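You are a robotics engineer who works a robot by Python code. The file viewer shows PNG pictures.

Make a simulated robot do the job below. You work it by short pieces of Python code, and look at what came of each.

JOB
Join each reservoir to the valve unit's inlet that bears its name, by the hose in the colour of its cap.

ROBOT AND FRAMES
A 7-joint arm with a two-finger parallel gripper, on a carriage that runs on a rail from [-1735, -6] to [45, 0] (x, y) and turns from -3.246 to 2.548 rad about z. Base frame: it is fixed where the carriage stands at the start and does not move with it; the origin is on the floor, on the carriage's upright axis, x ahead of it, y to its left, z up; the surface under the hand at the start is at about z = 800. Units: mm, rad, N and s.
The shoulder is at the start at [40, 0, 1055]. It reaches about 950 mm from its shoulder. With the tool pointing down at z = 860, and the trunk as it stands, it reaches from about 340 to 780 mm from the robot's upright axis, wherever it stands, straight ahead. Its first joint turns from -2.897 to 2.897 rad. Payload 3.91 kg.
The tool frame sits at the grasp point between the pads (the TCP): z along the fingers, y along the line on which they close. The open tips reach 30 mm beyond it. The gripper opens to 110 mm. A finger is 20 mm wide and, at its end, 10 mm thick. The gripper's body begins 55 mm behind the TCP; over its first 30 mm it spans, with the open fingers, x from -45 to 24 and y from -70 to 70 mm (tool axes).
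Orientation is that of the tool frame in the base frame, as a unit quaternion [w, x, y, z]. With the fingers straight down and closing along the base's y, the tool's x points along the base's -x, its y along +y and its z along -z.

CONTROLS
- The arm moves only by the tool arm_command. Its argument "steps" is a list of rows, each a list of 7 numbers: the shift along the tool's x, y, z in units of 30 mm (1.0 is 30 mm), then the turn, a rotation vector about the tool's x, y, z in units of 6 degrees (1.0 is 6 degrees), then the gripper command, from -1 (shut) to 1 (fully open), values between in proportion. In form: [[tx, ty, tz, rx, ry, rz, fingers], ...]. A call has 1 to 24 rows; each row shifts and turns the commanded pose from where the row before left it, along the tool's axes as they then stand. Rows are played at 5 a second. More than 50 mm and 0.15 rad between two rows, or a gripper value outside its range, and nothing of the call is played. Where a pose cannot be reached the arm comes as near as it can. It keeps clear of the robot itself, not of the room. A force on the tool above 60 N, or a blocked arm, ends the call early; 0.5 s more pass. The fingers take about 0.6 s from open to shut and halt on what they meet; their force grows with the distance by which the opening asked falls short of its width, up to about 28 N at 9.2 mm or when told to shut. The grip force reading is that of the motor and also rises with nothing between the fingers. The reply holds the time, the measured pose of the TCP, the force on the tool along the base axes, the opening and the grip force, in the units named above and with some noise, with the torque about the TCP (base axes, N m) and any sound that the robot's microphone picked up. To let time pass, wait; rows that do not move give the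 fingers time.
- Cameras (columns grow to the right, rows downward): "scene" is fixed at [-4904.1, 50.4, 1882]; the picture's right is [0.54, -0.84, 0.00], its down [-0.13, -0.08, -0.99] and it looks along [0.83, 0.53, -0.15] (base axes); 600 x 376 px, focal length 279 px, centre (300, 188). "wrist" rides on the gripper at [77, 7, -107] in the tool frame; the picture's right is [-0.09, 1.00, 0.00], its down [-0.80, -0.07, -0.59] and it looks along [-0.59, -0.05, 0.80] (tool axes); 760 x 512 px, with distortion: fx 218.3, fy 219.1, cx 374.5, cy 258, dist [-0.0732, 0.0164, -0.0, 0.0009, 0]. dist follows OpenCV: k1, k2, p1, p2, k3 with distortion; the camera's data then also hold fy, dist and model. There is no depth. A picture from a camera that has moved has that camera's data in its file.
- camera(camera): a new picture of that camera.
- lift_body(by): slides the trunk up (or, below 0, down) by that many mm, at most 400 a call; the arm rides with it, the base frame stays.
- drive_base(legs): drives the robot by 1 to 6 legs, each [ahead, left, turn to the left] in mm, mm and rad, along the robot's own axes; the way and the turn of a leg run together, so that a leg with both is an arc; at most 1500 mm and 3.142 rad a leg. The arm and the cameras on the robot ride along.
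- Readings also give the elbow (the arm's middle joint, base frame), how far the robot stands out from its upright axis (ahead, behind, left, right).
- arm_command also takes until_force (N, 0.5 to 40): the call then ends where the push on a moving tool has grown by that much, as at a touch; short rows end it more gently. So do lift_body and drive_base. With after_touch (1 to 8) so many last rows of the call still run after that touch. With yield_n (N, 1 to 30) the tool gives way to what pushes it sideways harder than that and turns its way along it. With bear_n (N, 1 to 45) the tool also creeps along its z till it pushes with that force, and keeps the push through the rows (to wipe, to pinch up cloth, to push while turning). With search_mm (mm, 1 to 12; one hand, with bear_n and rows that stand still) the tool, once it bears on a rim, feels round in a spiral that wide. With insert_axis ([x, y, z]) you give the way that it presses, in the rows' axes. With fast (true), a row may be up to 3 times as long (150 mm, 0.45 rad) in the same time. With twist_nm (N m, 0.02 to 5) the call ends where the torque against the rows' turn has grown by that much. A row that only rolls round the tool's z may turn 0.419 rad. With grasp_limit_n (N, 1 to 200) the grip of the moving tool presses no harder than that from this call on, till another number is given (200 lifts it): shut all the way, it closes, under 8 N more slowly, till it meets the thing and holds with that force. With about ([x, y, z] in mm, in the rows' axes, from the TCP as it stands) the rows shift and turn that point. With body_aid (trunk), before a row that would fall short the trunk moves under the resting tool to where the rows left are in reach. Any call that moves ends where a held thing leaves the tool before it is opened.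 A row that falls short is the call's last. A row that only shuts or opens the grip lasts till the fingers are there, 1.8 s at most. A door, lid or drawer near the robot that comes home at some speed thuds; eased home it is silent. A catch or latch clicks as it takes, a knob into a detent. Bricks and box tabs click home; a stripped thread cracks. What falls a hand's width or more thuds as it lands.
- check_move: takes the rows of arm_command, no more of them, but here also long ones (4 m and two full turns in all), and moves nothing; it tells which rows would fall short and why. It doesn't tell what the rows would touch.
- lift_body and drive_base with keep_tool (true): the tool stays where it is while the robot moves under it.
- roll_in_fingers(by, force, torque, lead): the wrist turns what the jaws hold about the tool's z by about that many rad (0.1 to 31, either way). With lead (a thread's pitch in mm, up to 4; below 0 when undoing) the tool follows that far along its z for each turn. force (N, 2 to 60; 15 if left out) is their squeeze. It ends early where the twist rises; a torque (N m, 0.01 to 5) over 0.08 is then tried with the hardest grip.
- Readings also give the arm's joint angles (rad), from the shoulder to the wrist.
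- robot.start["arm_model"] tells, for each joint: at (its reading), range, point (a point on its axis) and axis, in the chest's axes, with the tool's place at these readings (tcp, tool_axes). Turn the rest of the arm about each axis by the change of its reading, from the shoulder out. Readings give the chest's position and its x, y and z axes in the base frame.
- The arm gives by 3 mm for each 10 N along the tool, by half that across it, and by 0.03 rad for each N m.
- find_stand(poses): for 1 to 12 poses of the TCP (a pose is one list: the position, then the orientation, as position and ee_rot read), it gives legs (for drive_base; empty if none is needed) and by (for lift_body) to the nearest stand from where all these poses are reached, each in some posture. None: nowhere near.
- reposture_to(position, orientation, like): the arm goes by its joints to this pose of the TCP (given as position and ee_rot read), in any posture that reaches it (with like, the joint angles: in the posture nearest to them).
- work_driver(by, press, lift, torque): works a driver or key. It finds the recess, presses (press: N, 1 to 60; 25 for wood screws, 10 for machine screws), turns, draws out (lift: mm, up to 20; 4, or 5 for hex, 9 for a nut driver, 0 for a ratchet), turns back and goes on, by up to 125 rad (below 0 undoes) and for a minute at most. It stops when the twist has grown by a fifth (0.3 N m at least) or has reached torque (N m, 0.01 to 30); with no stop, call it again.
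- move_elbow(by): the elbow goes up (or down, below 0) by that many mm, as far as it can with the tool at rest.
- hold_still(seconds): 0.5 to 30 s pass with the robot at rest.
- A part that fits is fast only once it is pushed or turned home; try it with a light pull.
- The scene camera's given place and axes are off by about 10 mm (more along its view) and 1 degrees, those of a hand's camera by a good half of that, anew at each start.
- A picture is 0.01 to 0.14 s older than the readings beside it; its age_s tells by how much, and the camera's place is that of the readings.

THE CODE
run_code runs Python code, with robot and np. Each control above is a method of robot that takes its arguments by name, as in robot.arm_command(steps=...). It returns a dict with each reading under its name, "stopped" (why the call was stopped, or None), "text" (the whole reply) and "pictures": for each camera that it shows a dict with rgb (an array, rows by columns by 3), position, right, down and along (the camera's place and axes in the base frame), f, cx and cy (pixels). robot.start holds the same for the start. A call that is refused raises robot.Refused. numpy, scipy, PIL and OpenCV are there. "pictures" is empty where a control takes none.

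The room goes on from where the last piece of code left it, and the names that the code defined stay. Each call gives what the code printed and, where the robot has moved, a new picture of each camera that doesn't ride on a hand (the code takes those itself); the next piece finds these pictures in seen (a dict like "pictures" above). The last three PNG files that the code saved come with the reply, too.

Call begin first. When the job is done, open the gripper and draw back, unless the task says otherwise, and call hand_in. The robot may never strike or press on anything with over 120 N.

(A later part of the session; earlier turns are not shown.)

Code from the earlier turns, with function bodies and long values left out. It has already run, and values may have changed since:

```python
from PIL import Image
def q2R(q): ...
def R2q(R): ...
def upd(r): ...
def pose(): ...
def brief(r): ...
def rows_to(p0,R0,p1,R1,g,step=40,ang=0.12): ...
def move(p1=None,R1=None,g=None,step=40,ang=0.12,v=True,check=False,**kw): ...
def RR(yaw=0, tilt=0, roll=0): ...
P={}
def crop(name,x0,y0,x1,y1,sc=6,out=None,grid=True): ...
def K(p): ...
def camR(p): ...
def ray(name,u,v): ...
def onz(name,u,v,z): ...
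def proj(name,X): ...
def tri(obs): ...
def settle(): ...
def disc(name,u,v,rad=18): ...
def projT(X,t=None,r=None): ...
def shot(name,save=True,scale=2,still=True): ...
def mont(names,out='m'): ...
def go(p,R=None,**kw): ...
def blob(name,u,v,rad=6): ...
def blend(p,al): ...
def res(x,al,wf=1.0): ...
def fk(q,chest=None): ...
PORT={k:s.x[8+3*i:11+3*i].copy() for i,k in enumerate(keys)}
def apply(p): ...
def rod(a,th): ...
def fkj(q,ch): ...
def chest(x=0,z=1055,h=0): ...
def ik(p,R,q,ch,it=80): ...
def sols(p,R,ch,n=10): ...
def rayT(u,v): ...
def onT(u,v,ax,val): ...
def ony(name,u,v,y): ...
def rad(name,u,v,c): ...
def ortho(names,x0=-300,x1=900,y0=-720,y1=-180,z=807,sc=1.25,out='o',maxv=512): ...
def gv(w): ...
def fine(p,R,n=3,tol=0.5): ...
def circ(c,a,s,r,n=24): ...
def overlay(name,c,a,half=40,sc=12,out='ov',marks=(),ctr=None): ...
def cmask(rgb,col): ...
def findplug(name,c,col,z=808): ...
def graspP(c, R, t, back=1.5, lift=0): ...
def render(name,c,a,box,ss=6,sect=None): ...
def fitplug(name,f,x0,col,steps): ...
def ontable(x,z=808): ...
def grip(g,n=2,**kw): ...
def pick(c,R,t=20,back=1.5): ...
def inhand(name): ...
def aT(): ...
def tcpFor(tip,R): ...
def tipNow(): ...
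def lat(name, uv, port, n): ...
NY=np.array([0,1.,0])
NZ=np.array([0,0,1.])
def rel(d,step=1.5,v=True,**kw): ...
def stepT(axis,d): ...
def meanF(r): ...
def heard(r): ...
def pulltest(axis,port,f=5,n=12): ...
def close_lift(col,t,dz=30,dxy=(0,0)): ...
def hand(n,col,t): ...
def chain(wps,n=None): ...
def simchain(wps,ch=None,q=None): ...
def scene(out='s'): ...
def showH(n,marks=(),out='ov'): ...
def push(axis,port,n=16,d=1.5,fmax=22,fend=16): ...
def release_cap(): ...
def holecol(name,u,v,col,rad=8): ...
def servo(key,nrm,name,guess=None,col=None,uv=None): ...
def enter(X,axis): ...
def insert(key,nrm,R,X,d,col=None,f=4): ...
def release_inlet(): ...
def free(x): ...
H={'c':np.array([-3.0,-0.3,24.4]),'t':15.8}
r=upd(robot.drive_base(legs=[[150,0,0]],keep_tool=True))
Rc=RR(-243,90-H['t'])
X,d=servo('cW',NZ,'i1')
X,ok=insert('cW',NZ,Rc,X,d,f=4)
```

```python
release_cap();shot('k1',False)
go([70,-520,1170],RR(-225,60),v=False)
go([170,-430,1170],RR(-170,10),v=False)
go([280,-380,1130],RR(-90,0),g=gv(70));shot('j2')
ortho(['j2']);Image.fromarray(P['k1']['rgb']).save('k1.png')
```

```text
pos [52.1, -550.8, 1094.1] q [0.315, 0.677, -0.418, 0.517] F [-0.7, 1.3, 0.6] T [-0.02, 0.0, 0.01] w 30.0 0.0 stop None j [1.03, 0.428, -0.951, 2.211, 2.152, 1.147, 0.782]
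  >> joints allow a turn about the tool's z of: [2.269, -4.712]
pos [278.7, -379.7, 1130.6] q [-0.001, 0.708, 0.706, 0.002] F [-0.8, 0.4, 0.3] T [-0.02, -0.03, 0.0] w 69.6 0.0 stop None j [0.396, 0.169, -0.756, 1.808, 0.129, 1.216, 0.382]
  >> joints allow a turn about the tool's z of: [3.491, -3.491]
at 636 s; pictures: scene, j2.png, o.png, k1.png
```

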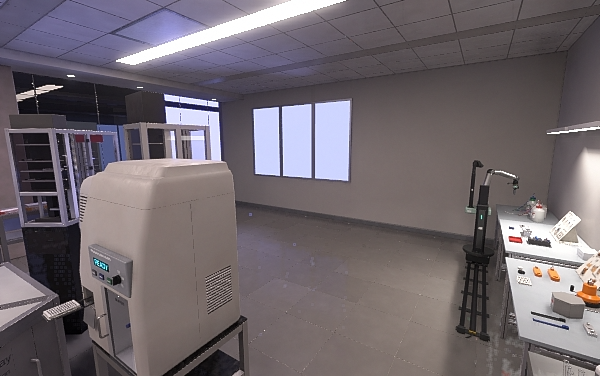

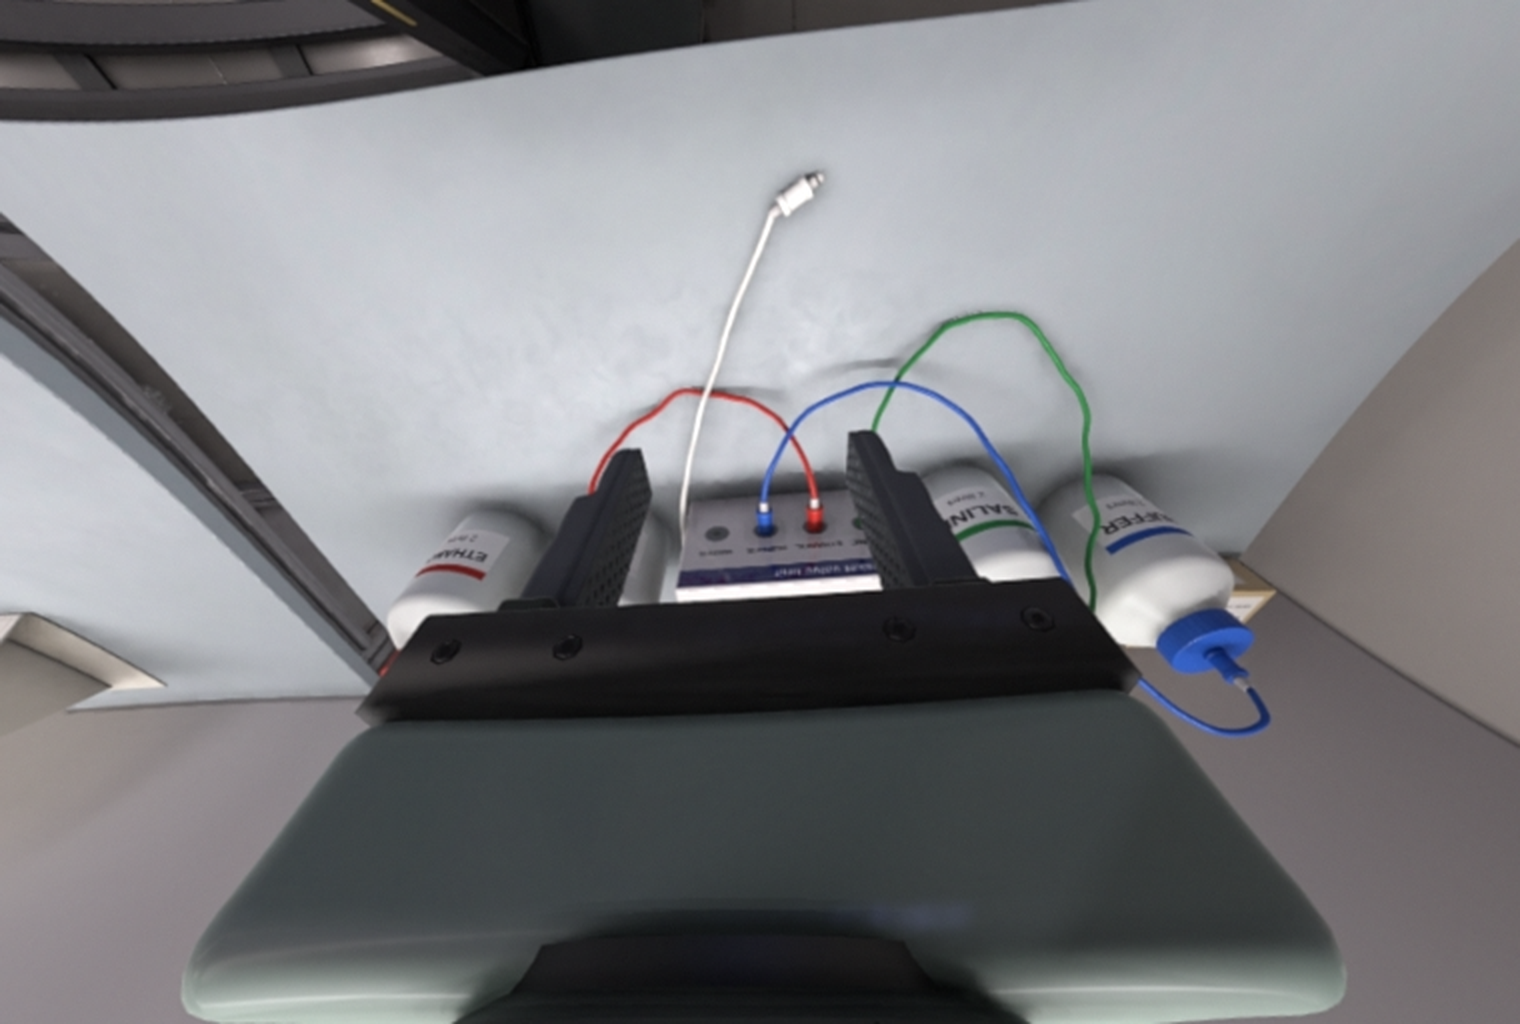

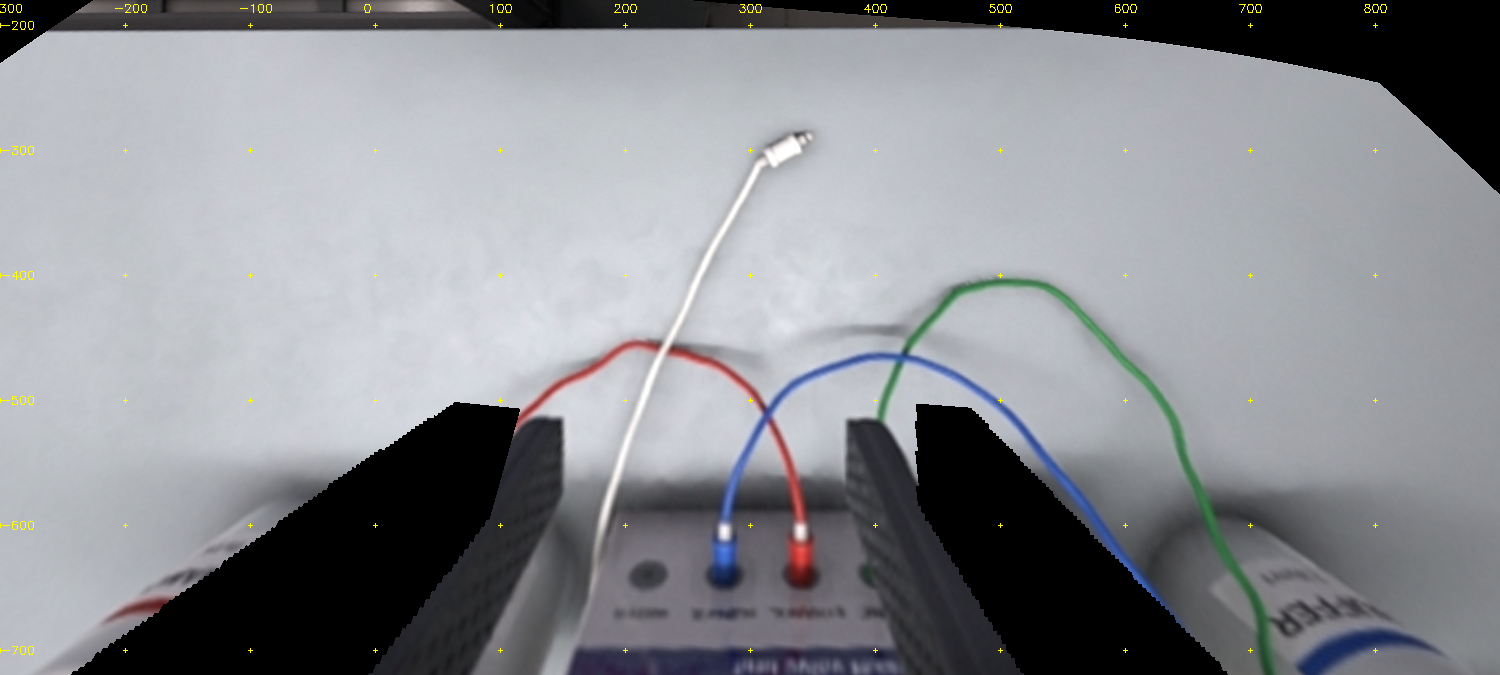

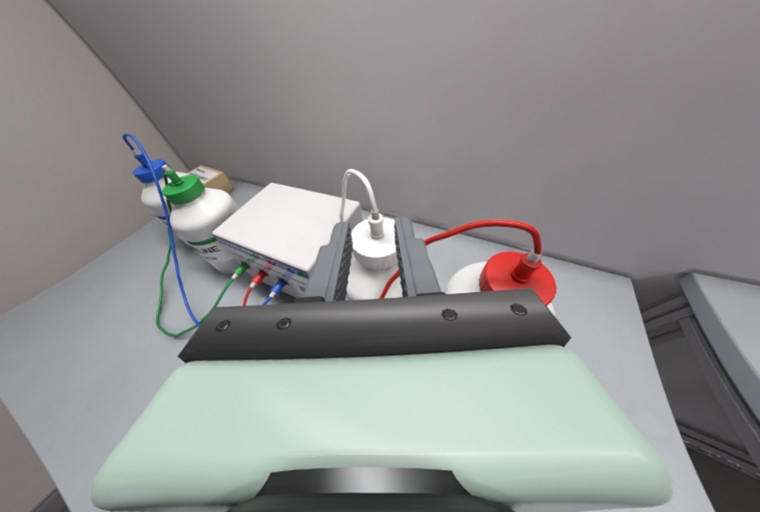

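```python
R=RR(28,-20);g=graspP([326,-299,808],R,20)
go([330,-330,1050],RR(-20,-10),g=gv(36),v=False)
go(g+[0,0,120],R,v=False)
go(g+[0,0,45],R,until_force=4)
shot('p1',False)
overlay('p1',*ontable([326,-299,28],809),half=32,sc=11)
```

```text
pos [318.3, -303.8, 875.9] q [0.169, -0.239, 0.955, 0.043] F [0.9, -1.1, -0.4] T [-0.02, 0.0, 0.0] w 35.7 0.1 stop None j [0.803, 0.476, -0.298, 2.255, 0.908, 0.634, -2.358]
  >> joints allow a turn about the tool's z of: [5.585, -2.443]
at 645 s; pictures: scene, ov.png
```

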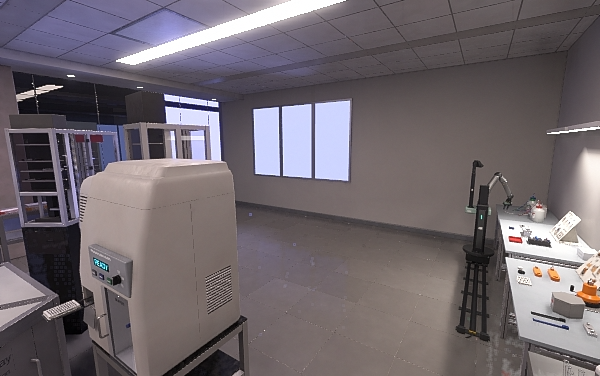

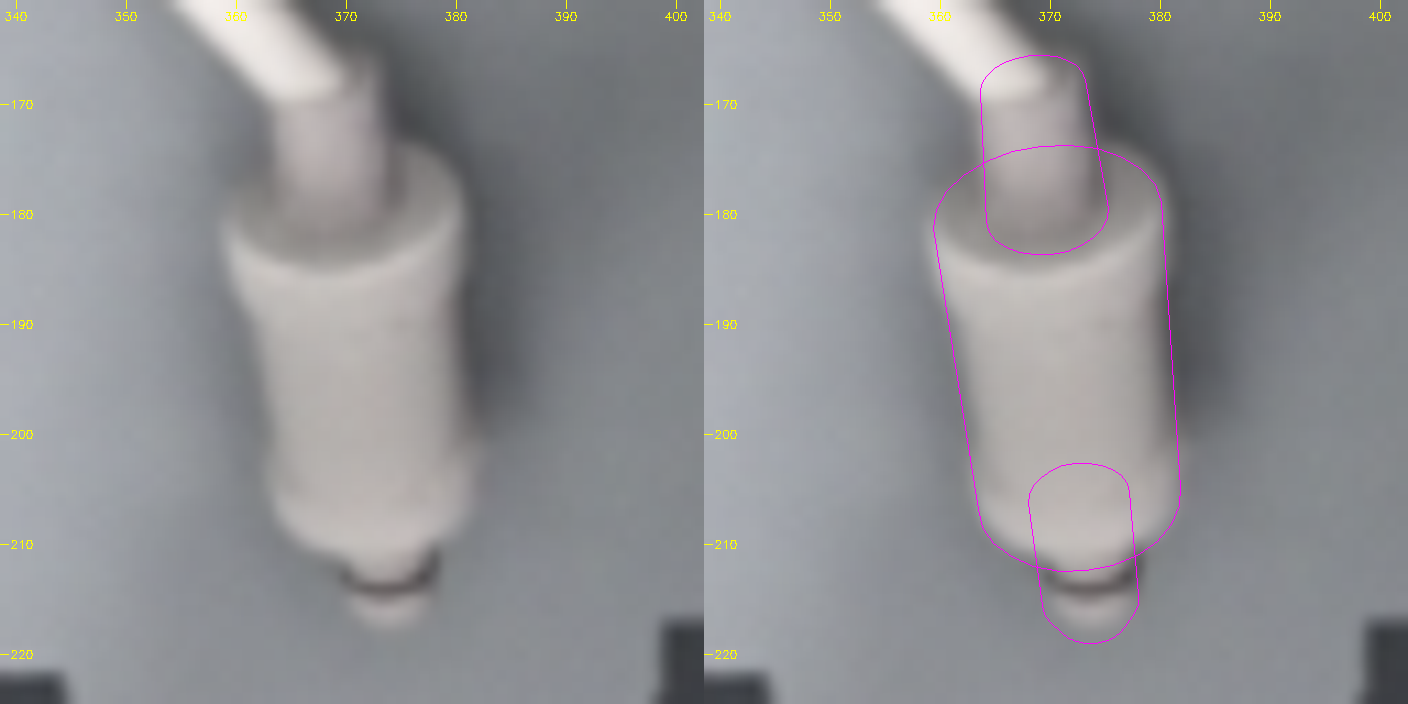

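```python
R=RR(29,-20)
pick([325,-299.5,808],R,20)
grip(gv(22),1);r=grip(-1,3);print('grip',r['grip_width'],r['grasp_force'])
move(pose()[0]+[0,0,30],step=10,v=False);shot('p4',False)
overlay('p4',*inhand('p4')([-2.4,25.4,20.2,-.4]),half=30,sc=12)
go([310,-340,910],RR(-25,-20),step=10,ang=.08,until_force=3,v=False)
go([250,-400,915],RR(-85,-20),step=10,ang=.08,until_force=3)
shot('k1')
```

```text
err [-0.7 -0.2 -0.3]
pos [315.6, -303.8, 831.5] q [0.169, -0.246, 0.953, 0.044] F [0.0, -0.1, -0.8] T [0.02, -0.03, -0.04] w 35.7 0.1 stop stopped in row 7: the force on the tool changed by as much as was asked; the commanded pose now lies on the row's line, as far along as the tool got j [0.88, 0.588, -0.218, 2.248, 1.023, 0.56, -2.512]
  >> joints allow a turn about the tool's z of: [5.76, -2.443]
  >> stopped in row 7: the force on the tool changed by as much as was asked; the commanded pose now lies on the row's line, as far along as the tool got
vs planned [-0.4  0.7 -0.6]
grip 15.4 27.9
pos [249.0, -399.0, 913.0] q [0.126, 0.665, 0.727, -0.116] F [0.0, 0.5, 0.1] T [0.0, -0.04, 0.01] w 15.4 27.8 stop None j [0.281, 0.531, -0.934, 2.281, 1.004, 0.337, -0.518]
  >> joints allow a turn about the tool's z of: [3.84, -4.538]
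at 661 s; pictures: scene, ov.png, k1.png
```

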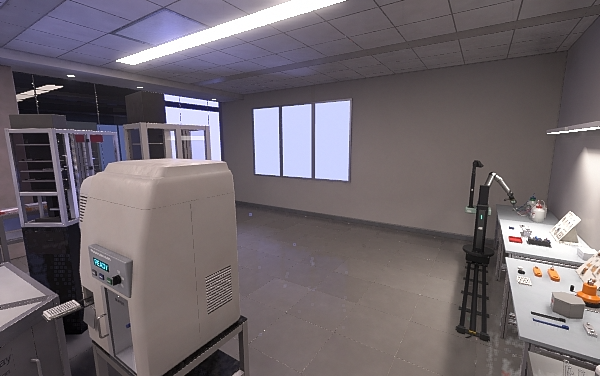

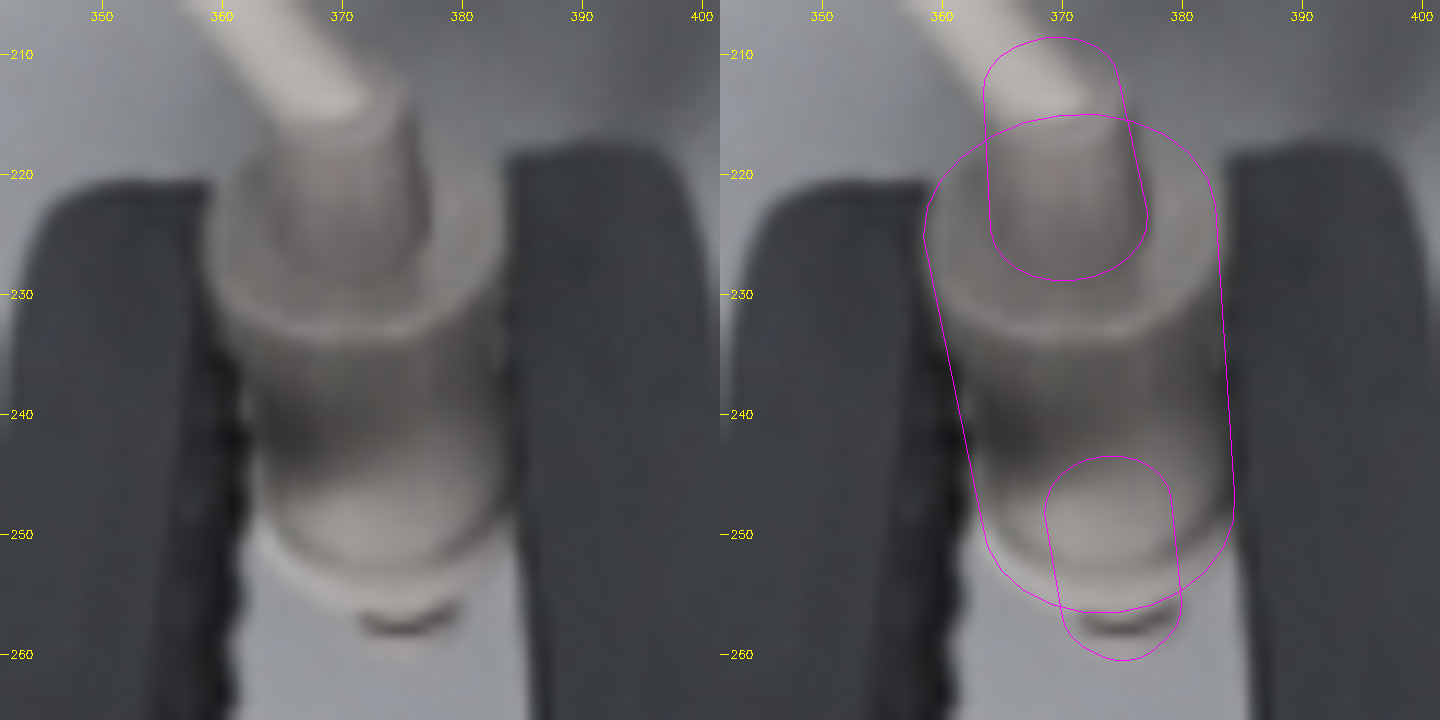

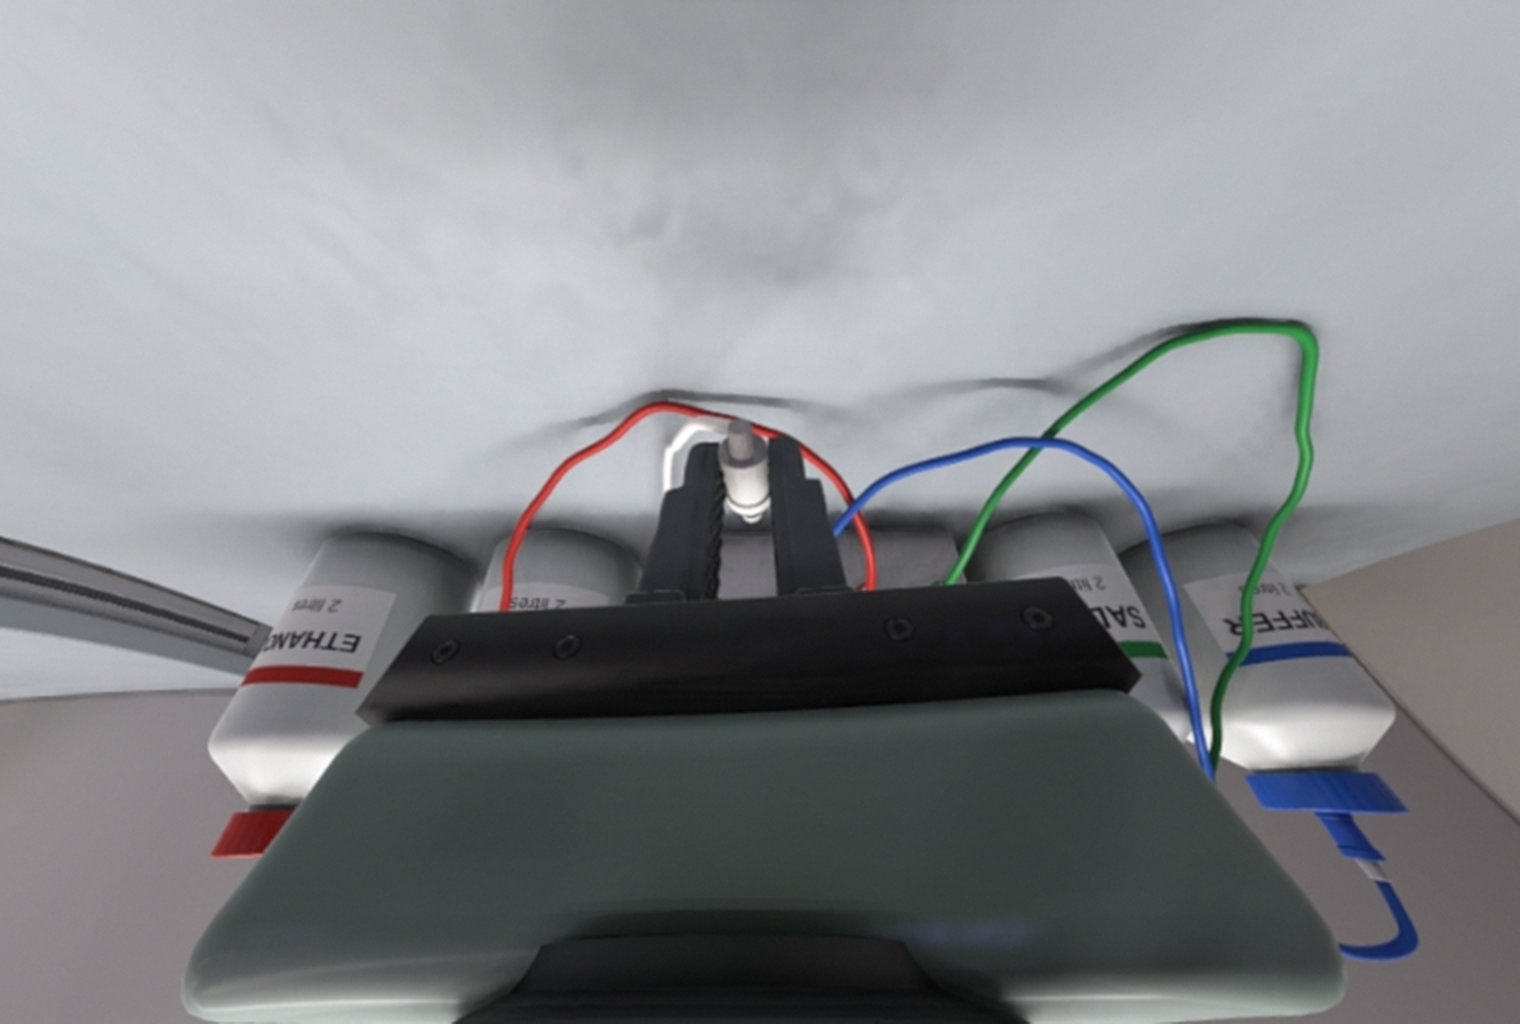

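```python
H={'c':np.array([-2.8,-0.3,25.6]),'t':20.6}
R=RR(-90,-H['t'])
go([245,-465,910],R,step=8,until_force=3);shot('k0',False)
go(tcpFor(PORT['W']+[6,45,5],R),R,step=8,until_force=3);shot('k1')
Image.fromarray(P['k0']['rgb']).save('k0.png')
```

```text
pos [244.5, -464.9, 910.5] q [0.129, 0.698, 0.693, -0.127] F [0.4, 0.0, 0.1] T [0.01, -0.01, 0.01] w 15.4 28.0 stop None j [0.391, 0.67, -0.941, 2.103, 1.03, 0.438, -0.459]
  >> joints allow a turn about the tool's z of: [3.665, -4.363]
pos [235.2, -507.3, 898.9] q [0.129, 0.695, 0.696, -0.125] F [0.5, 0.0, 0.2] T [0.02, -0.01, -0.03] w 15.4 28.2 stop None j [0.525, 0.742, -0.878, 1.988, 1.051, 0.473, -0.506]
  >> joints allow a turn about the tool's z of: [3.665, -4.363]
at 667 s; pictures: scene, k1.png, k0.png
```

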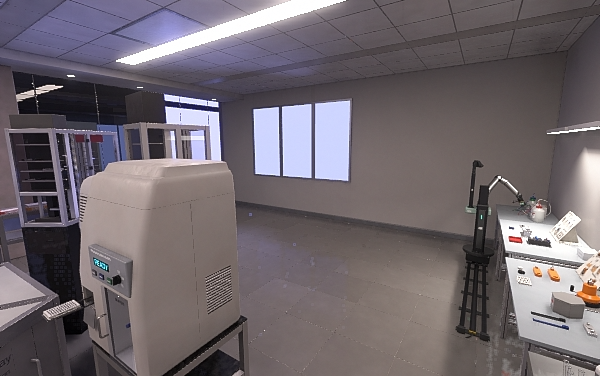

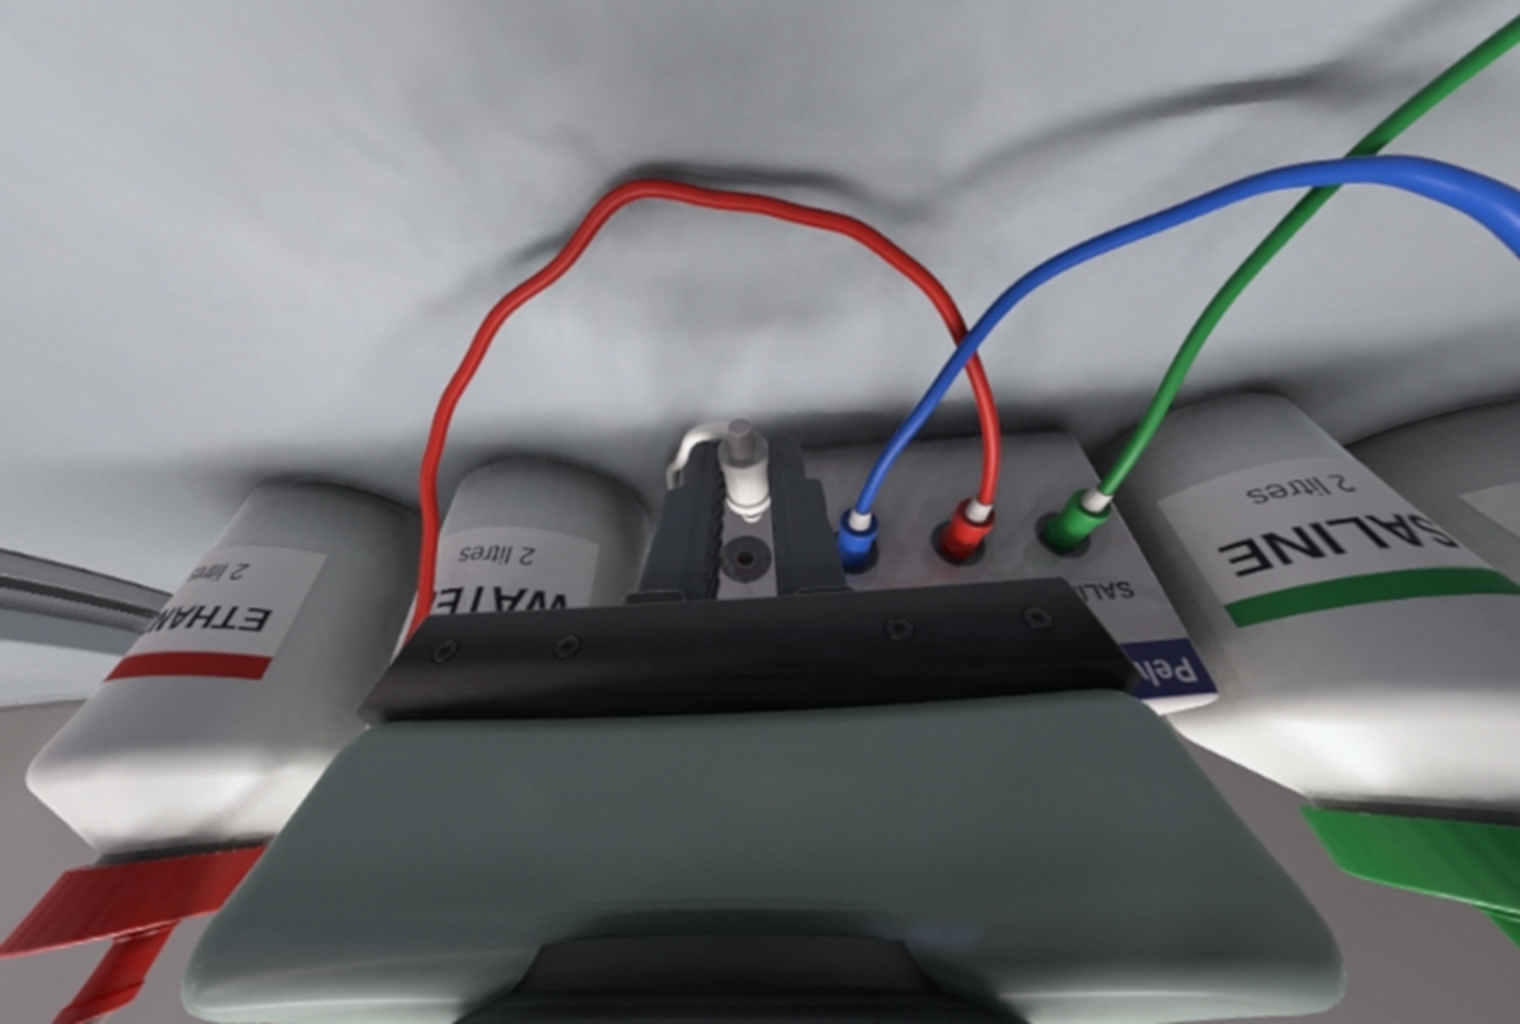

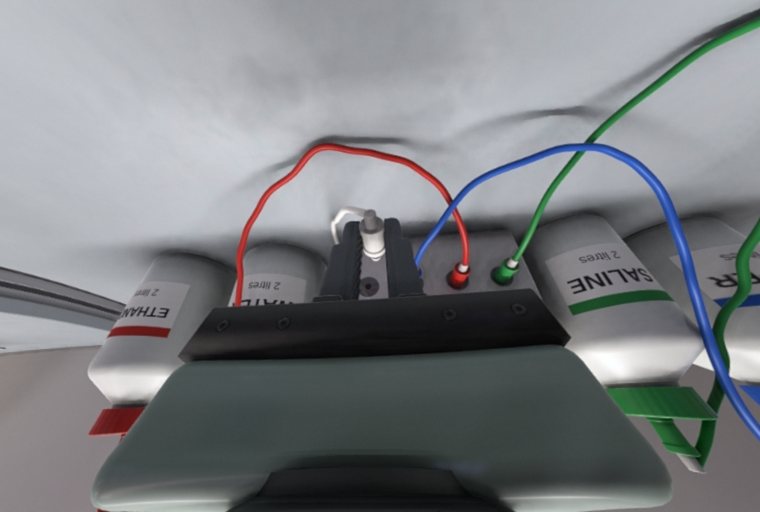

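```python
go(tcpFor(PORT['W']+[0,27,0],R),R,step=6,until_force=4)
X,d=servo('W',NY,'i1');showH('i1',[X],out='ov1')
tgt=pose()[0]+d+NY*17;move(tgt,R,step=4,until_force=4,v=False)
X,d=servo('W',NY,'i2',X);showH('i2',[X])
```

```text
pos [228.9, -525.4, 890.9] q [0.123, 0.695, 0.697, -0.129] F [-0.5, 0.0, 0.2] T [0.03, 0.0, 0.0] w 15.4 27.5 stop None j [0.569, 0.784, -0.866, 1.936, 1.045, 0.49, -0.506]
  >> joints allow a turn about the tool's z of: [3.665, -4.363]
hole [377.7 276.1] [ 228.  -590.8  869.4] rel port [-0.4  0.  -0.2] from tip [  0.  -27.1   1.8]
hole [376.9 268.6] [ 229.5 -590.8  869. ] rel port [ 1.1  0.  -0.6] from tip [  0.1 -17.1  -0.2]
at 670 s; pictures: scene, ov1.png, ov.png
```

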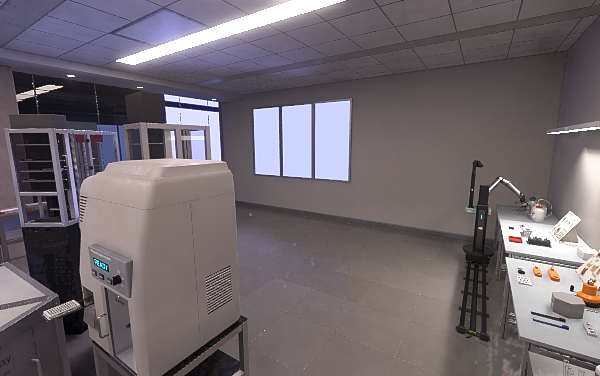

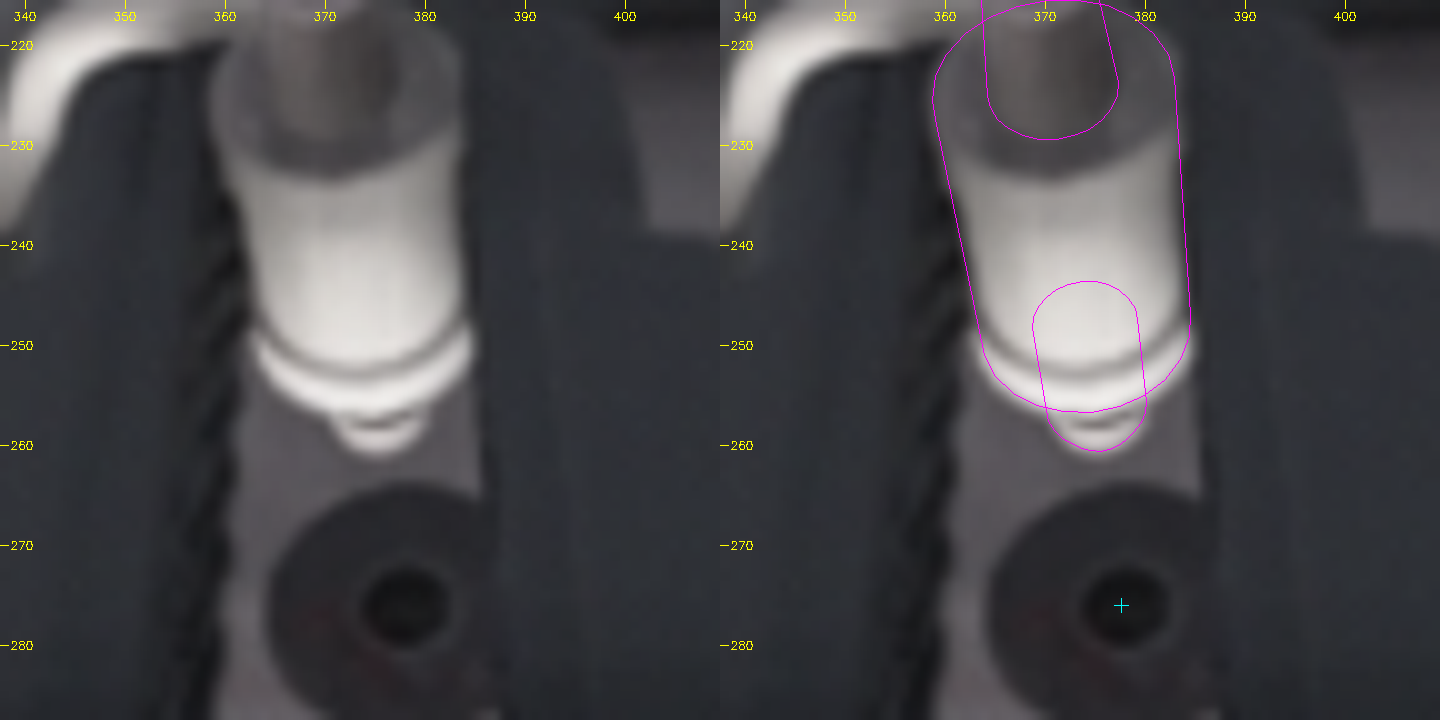

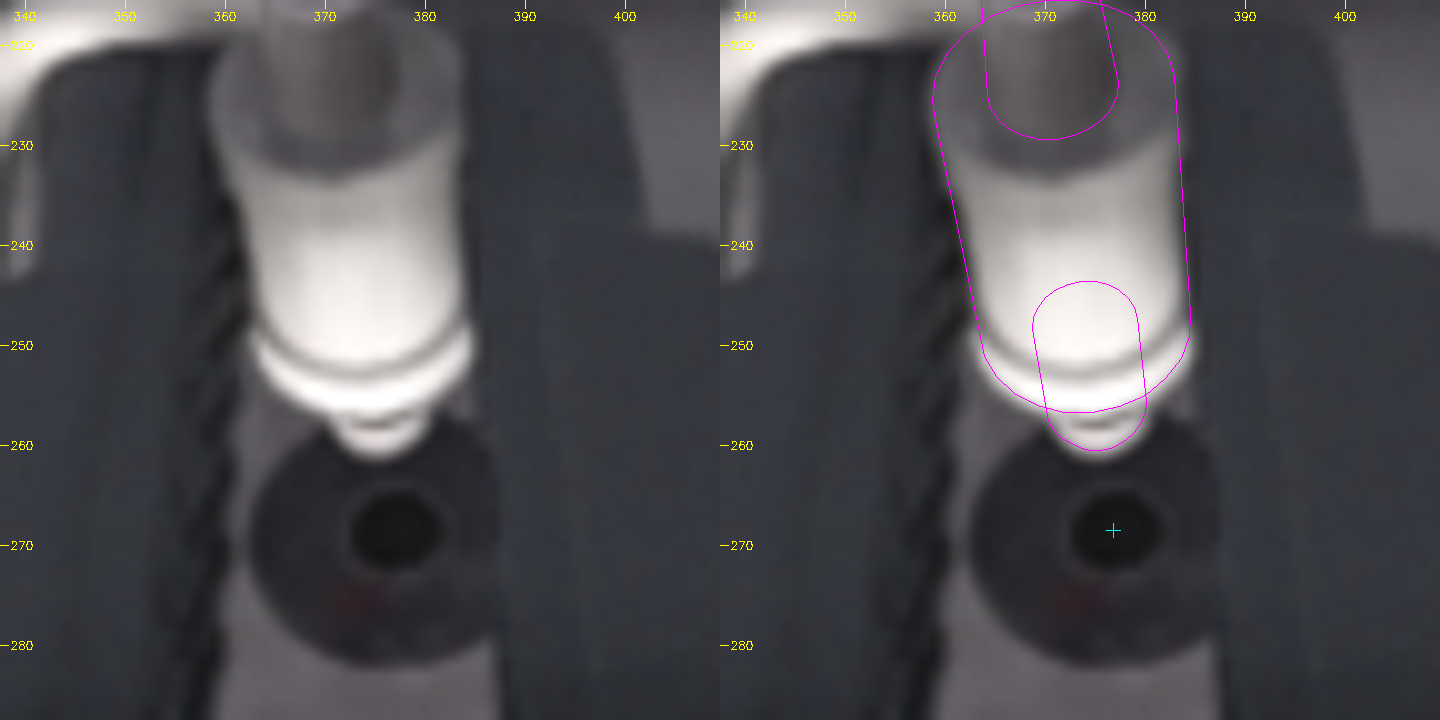

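```python
r=rel([0,-30,0.4],until_force=4,v=False);settle();print((tipNow()-X).round(1),heard(r))
ok=False
if (tipNow()-X)[1]<-2.5 and push([0,-1,0],X,fmax=20): ok=pulltest([0,-1,0],X,f=5)
shot('i3',False);showH('i3',[X])
```

```text
[ 0.5 -0.7  2.4] ["stopped in row 14: the force on the tool changed by as much as was asked; the commanded pose now lies on the row's line, as far along as the tool got"]
at 675 s; pictures: scene, ov.png
```

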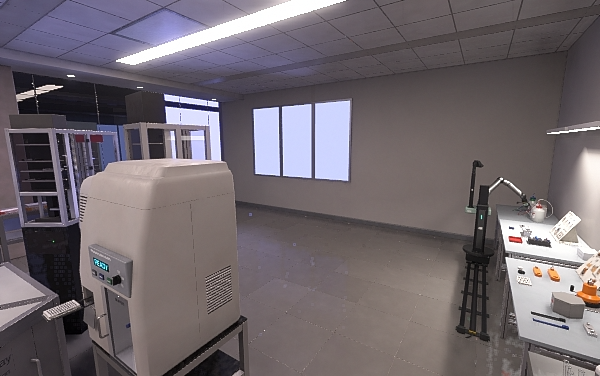

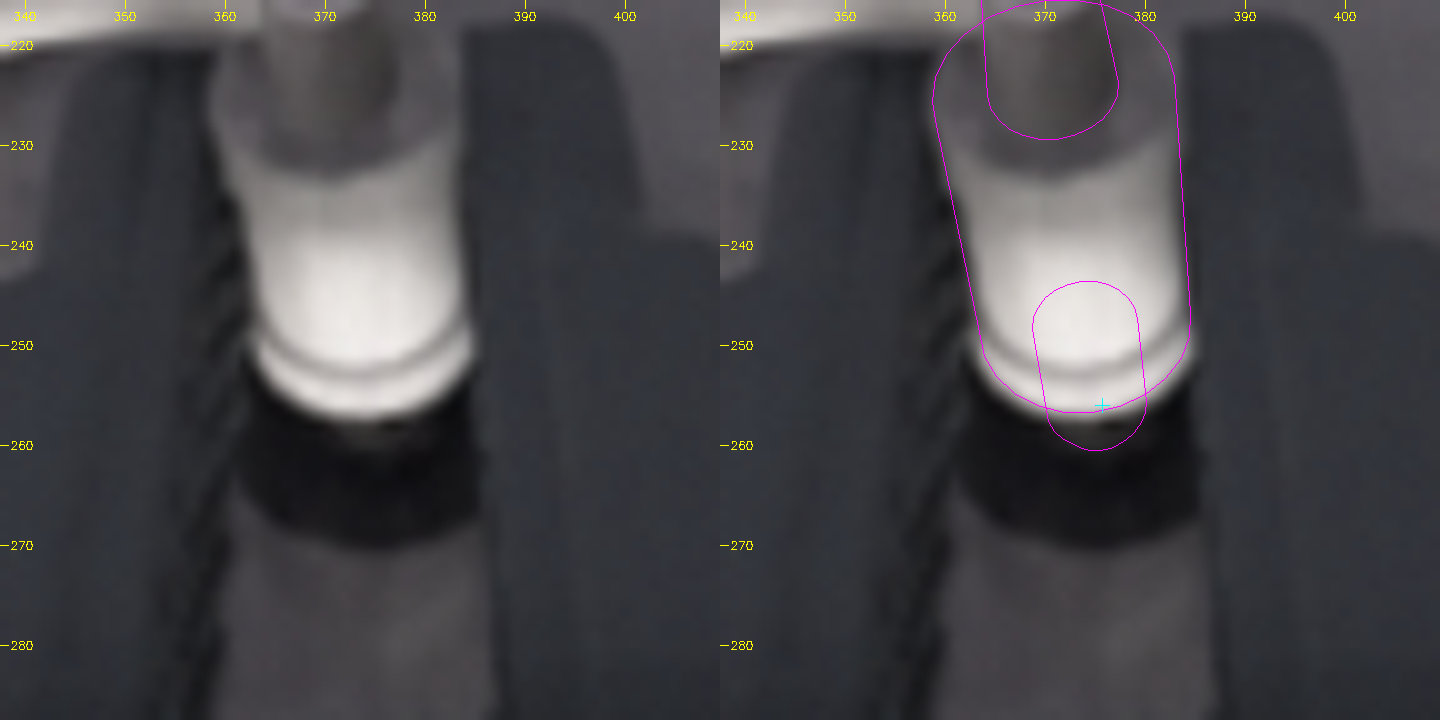

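```python
push([0,-1,0],X,n=4,fmax=7)
```

```text
0 [ 0.1 -2.6  1.5] [ 0.5  1.6 -0. ] 15.4 []
1 [ 0.2 -3.9  2.3] [-0.   4.1  1.9] 15.4 []
2 [-1.3 -6.9  0.2] [ 0.1  3.  -0.4] 15.4 []
3 [-1.4 -7.8  1.4] [-0.   3.4 -0. ] 15.4 []
at 678 s; pictures: scene
```

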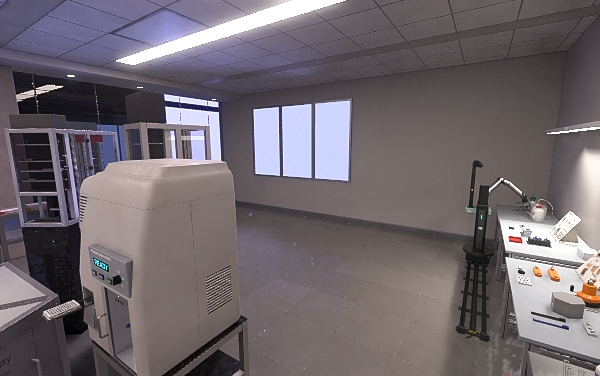

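```python
ok=False
if push([0,-1,0],X,fmax=21): ok=pulltest([0,-1,0],X,f=5)
shot('i3');showH('i3',[X])
```

```text
0 [-1.5 -8.2  1.4] [-0.4  5.4  0.4] 15.4 []
1 [-1.6 -7.5  1.1] [0.4 7.7 1. ] 15.4 []
2 [-1.7 -7.8  1.1] [0.4 8.5 1.4] 15.4 []
3 [-1.7 -9.   1.8] [-0.6 10.8  1.4] 15.4 []
4 [  1.4 -11.3   1.7] [-0.1  8.9  1.3] 15.4 []
5 [ -0.5 -13.3   1.9] [0.  9.  0.7] 15.4 ['heard: snap']
6 [ -0.5 -13.6   1.8] [-0.5 10.3 -0.5] 15.4 []
7 [ -0.5 -13.7   2. ] [-0.5 14.7 -0.3] 15.4 []
8 [ -0.4 -13.6   2. ] [-0.4 17.9  0.1] 15.4 []
 pull [ -0.4 -13.6   1.9] [ 0.8 15.8 -0.2] []
 pull [ -0.5 -13.7   2. ] [ 0.5 11.9 -0.5] []
 pull [ -0.5 -13.7   2. ] [ 0.1  8.9 -0.6] []
 pull [ -0.5 -13.7   2.1] [ 0.5  3.5 -1.4] []
 pull [ -0.6 -13.6   2.1] [ 0.3  0.2 -2.8] []
 pull [ -0.6 -13.6   2. ] [ 1.  -2.3 -3.2] []
 pull [ -0.6 -13.5   2.1] [ 1.  -5.9 -3.4] []
held [ -0.6 -13.6   2.2] [ 0.4  0.3 -2.6]
at 696 s; pictures: scene, i3.png, ov.png
```

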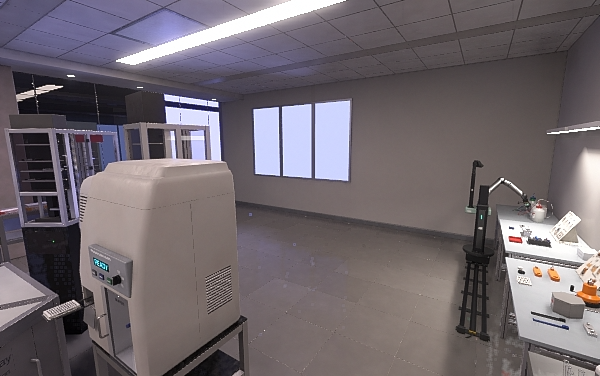

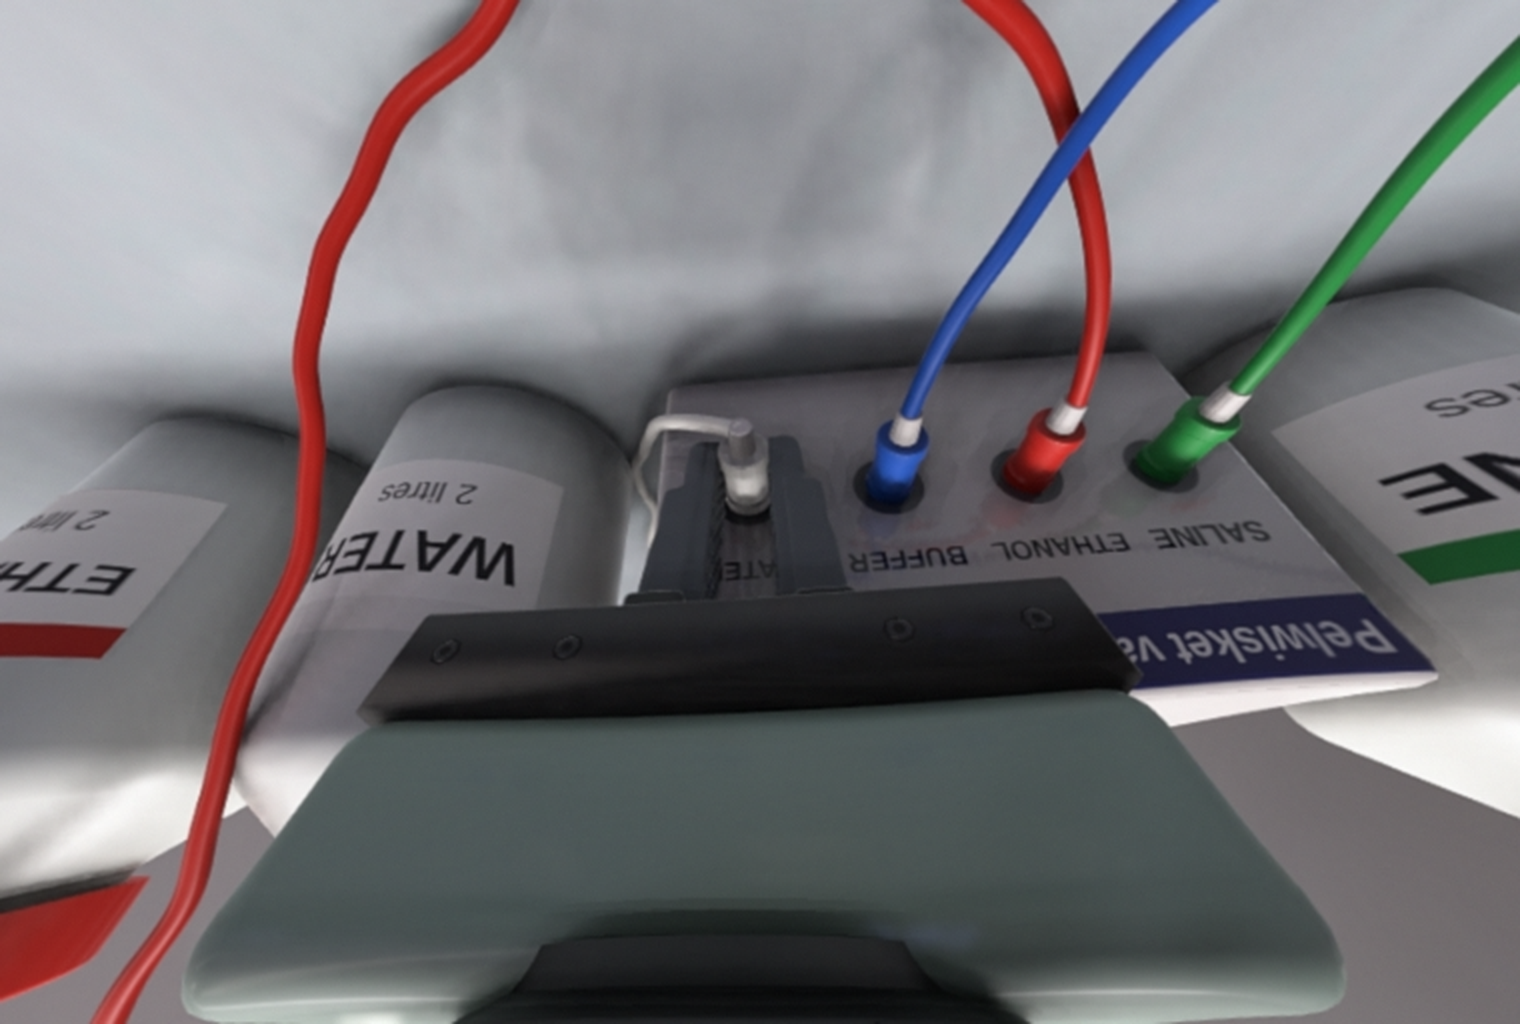

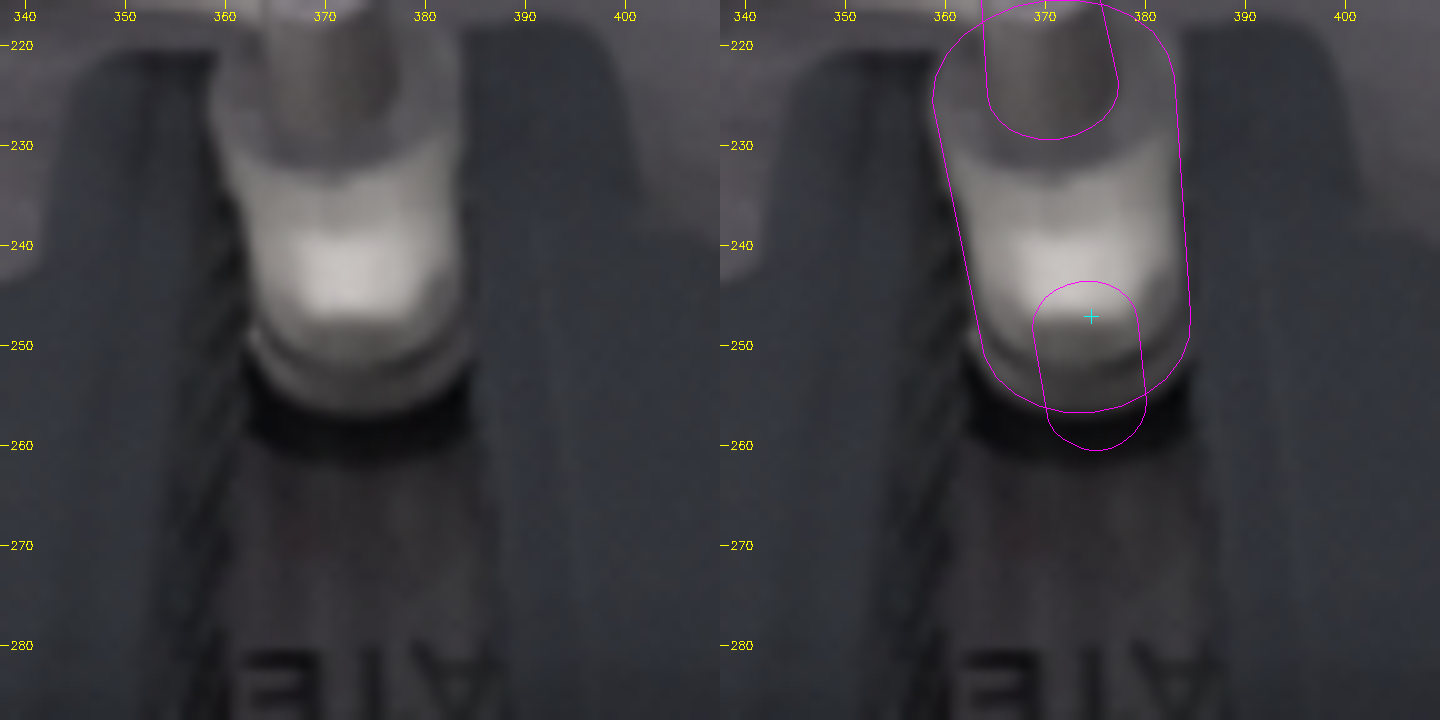

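```python
grip(gv(28),3);p,R=pose()
r=move(p+[0,3,25],R,step=5,until_force=3)
if not r['stopped']:
    go(p+[5,50,80],R,step=12,until_force=3,v=False)
    go([300,-420,1010],RR(-90,-35),g=1,v=False)
    shot('f1',False)
    Image.fromarray(P['f1']['rgb'][::-1,::-1]).resize((1520,1024),Image.LANCZOS).save('f1.png')
```

```text
pos [227.6, -561.7, 920.5] q [0.127, 0.696, 0.695, -0.124] F [0.2, -0.8, -0.1] T [-0.01, 0.0, 0.01] w 28.5 0.2 stop None j [0.609, 0.805, -0.906, 1.801, 0.963, 0.606, -0.424]
  >> joints allow a turn about the tool's z of: [3.491, -4.189]
at 704 s; pictures: scene, f1.png
```

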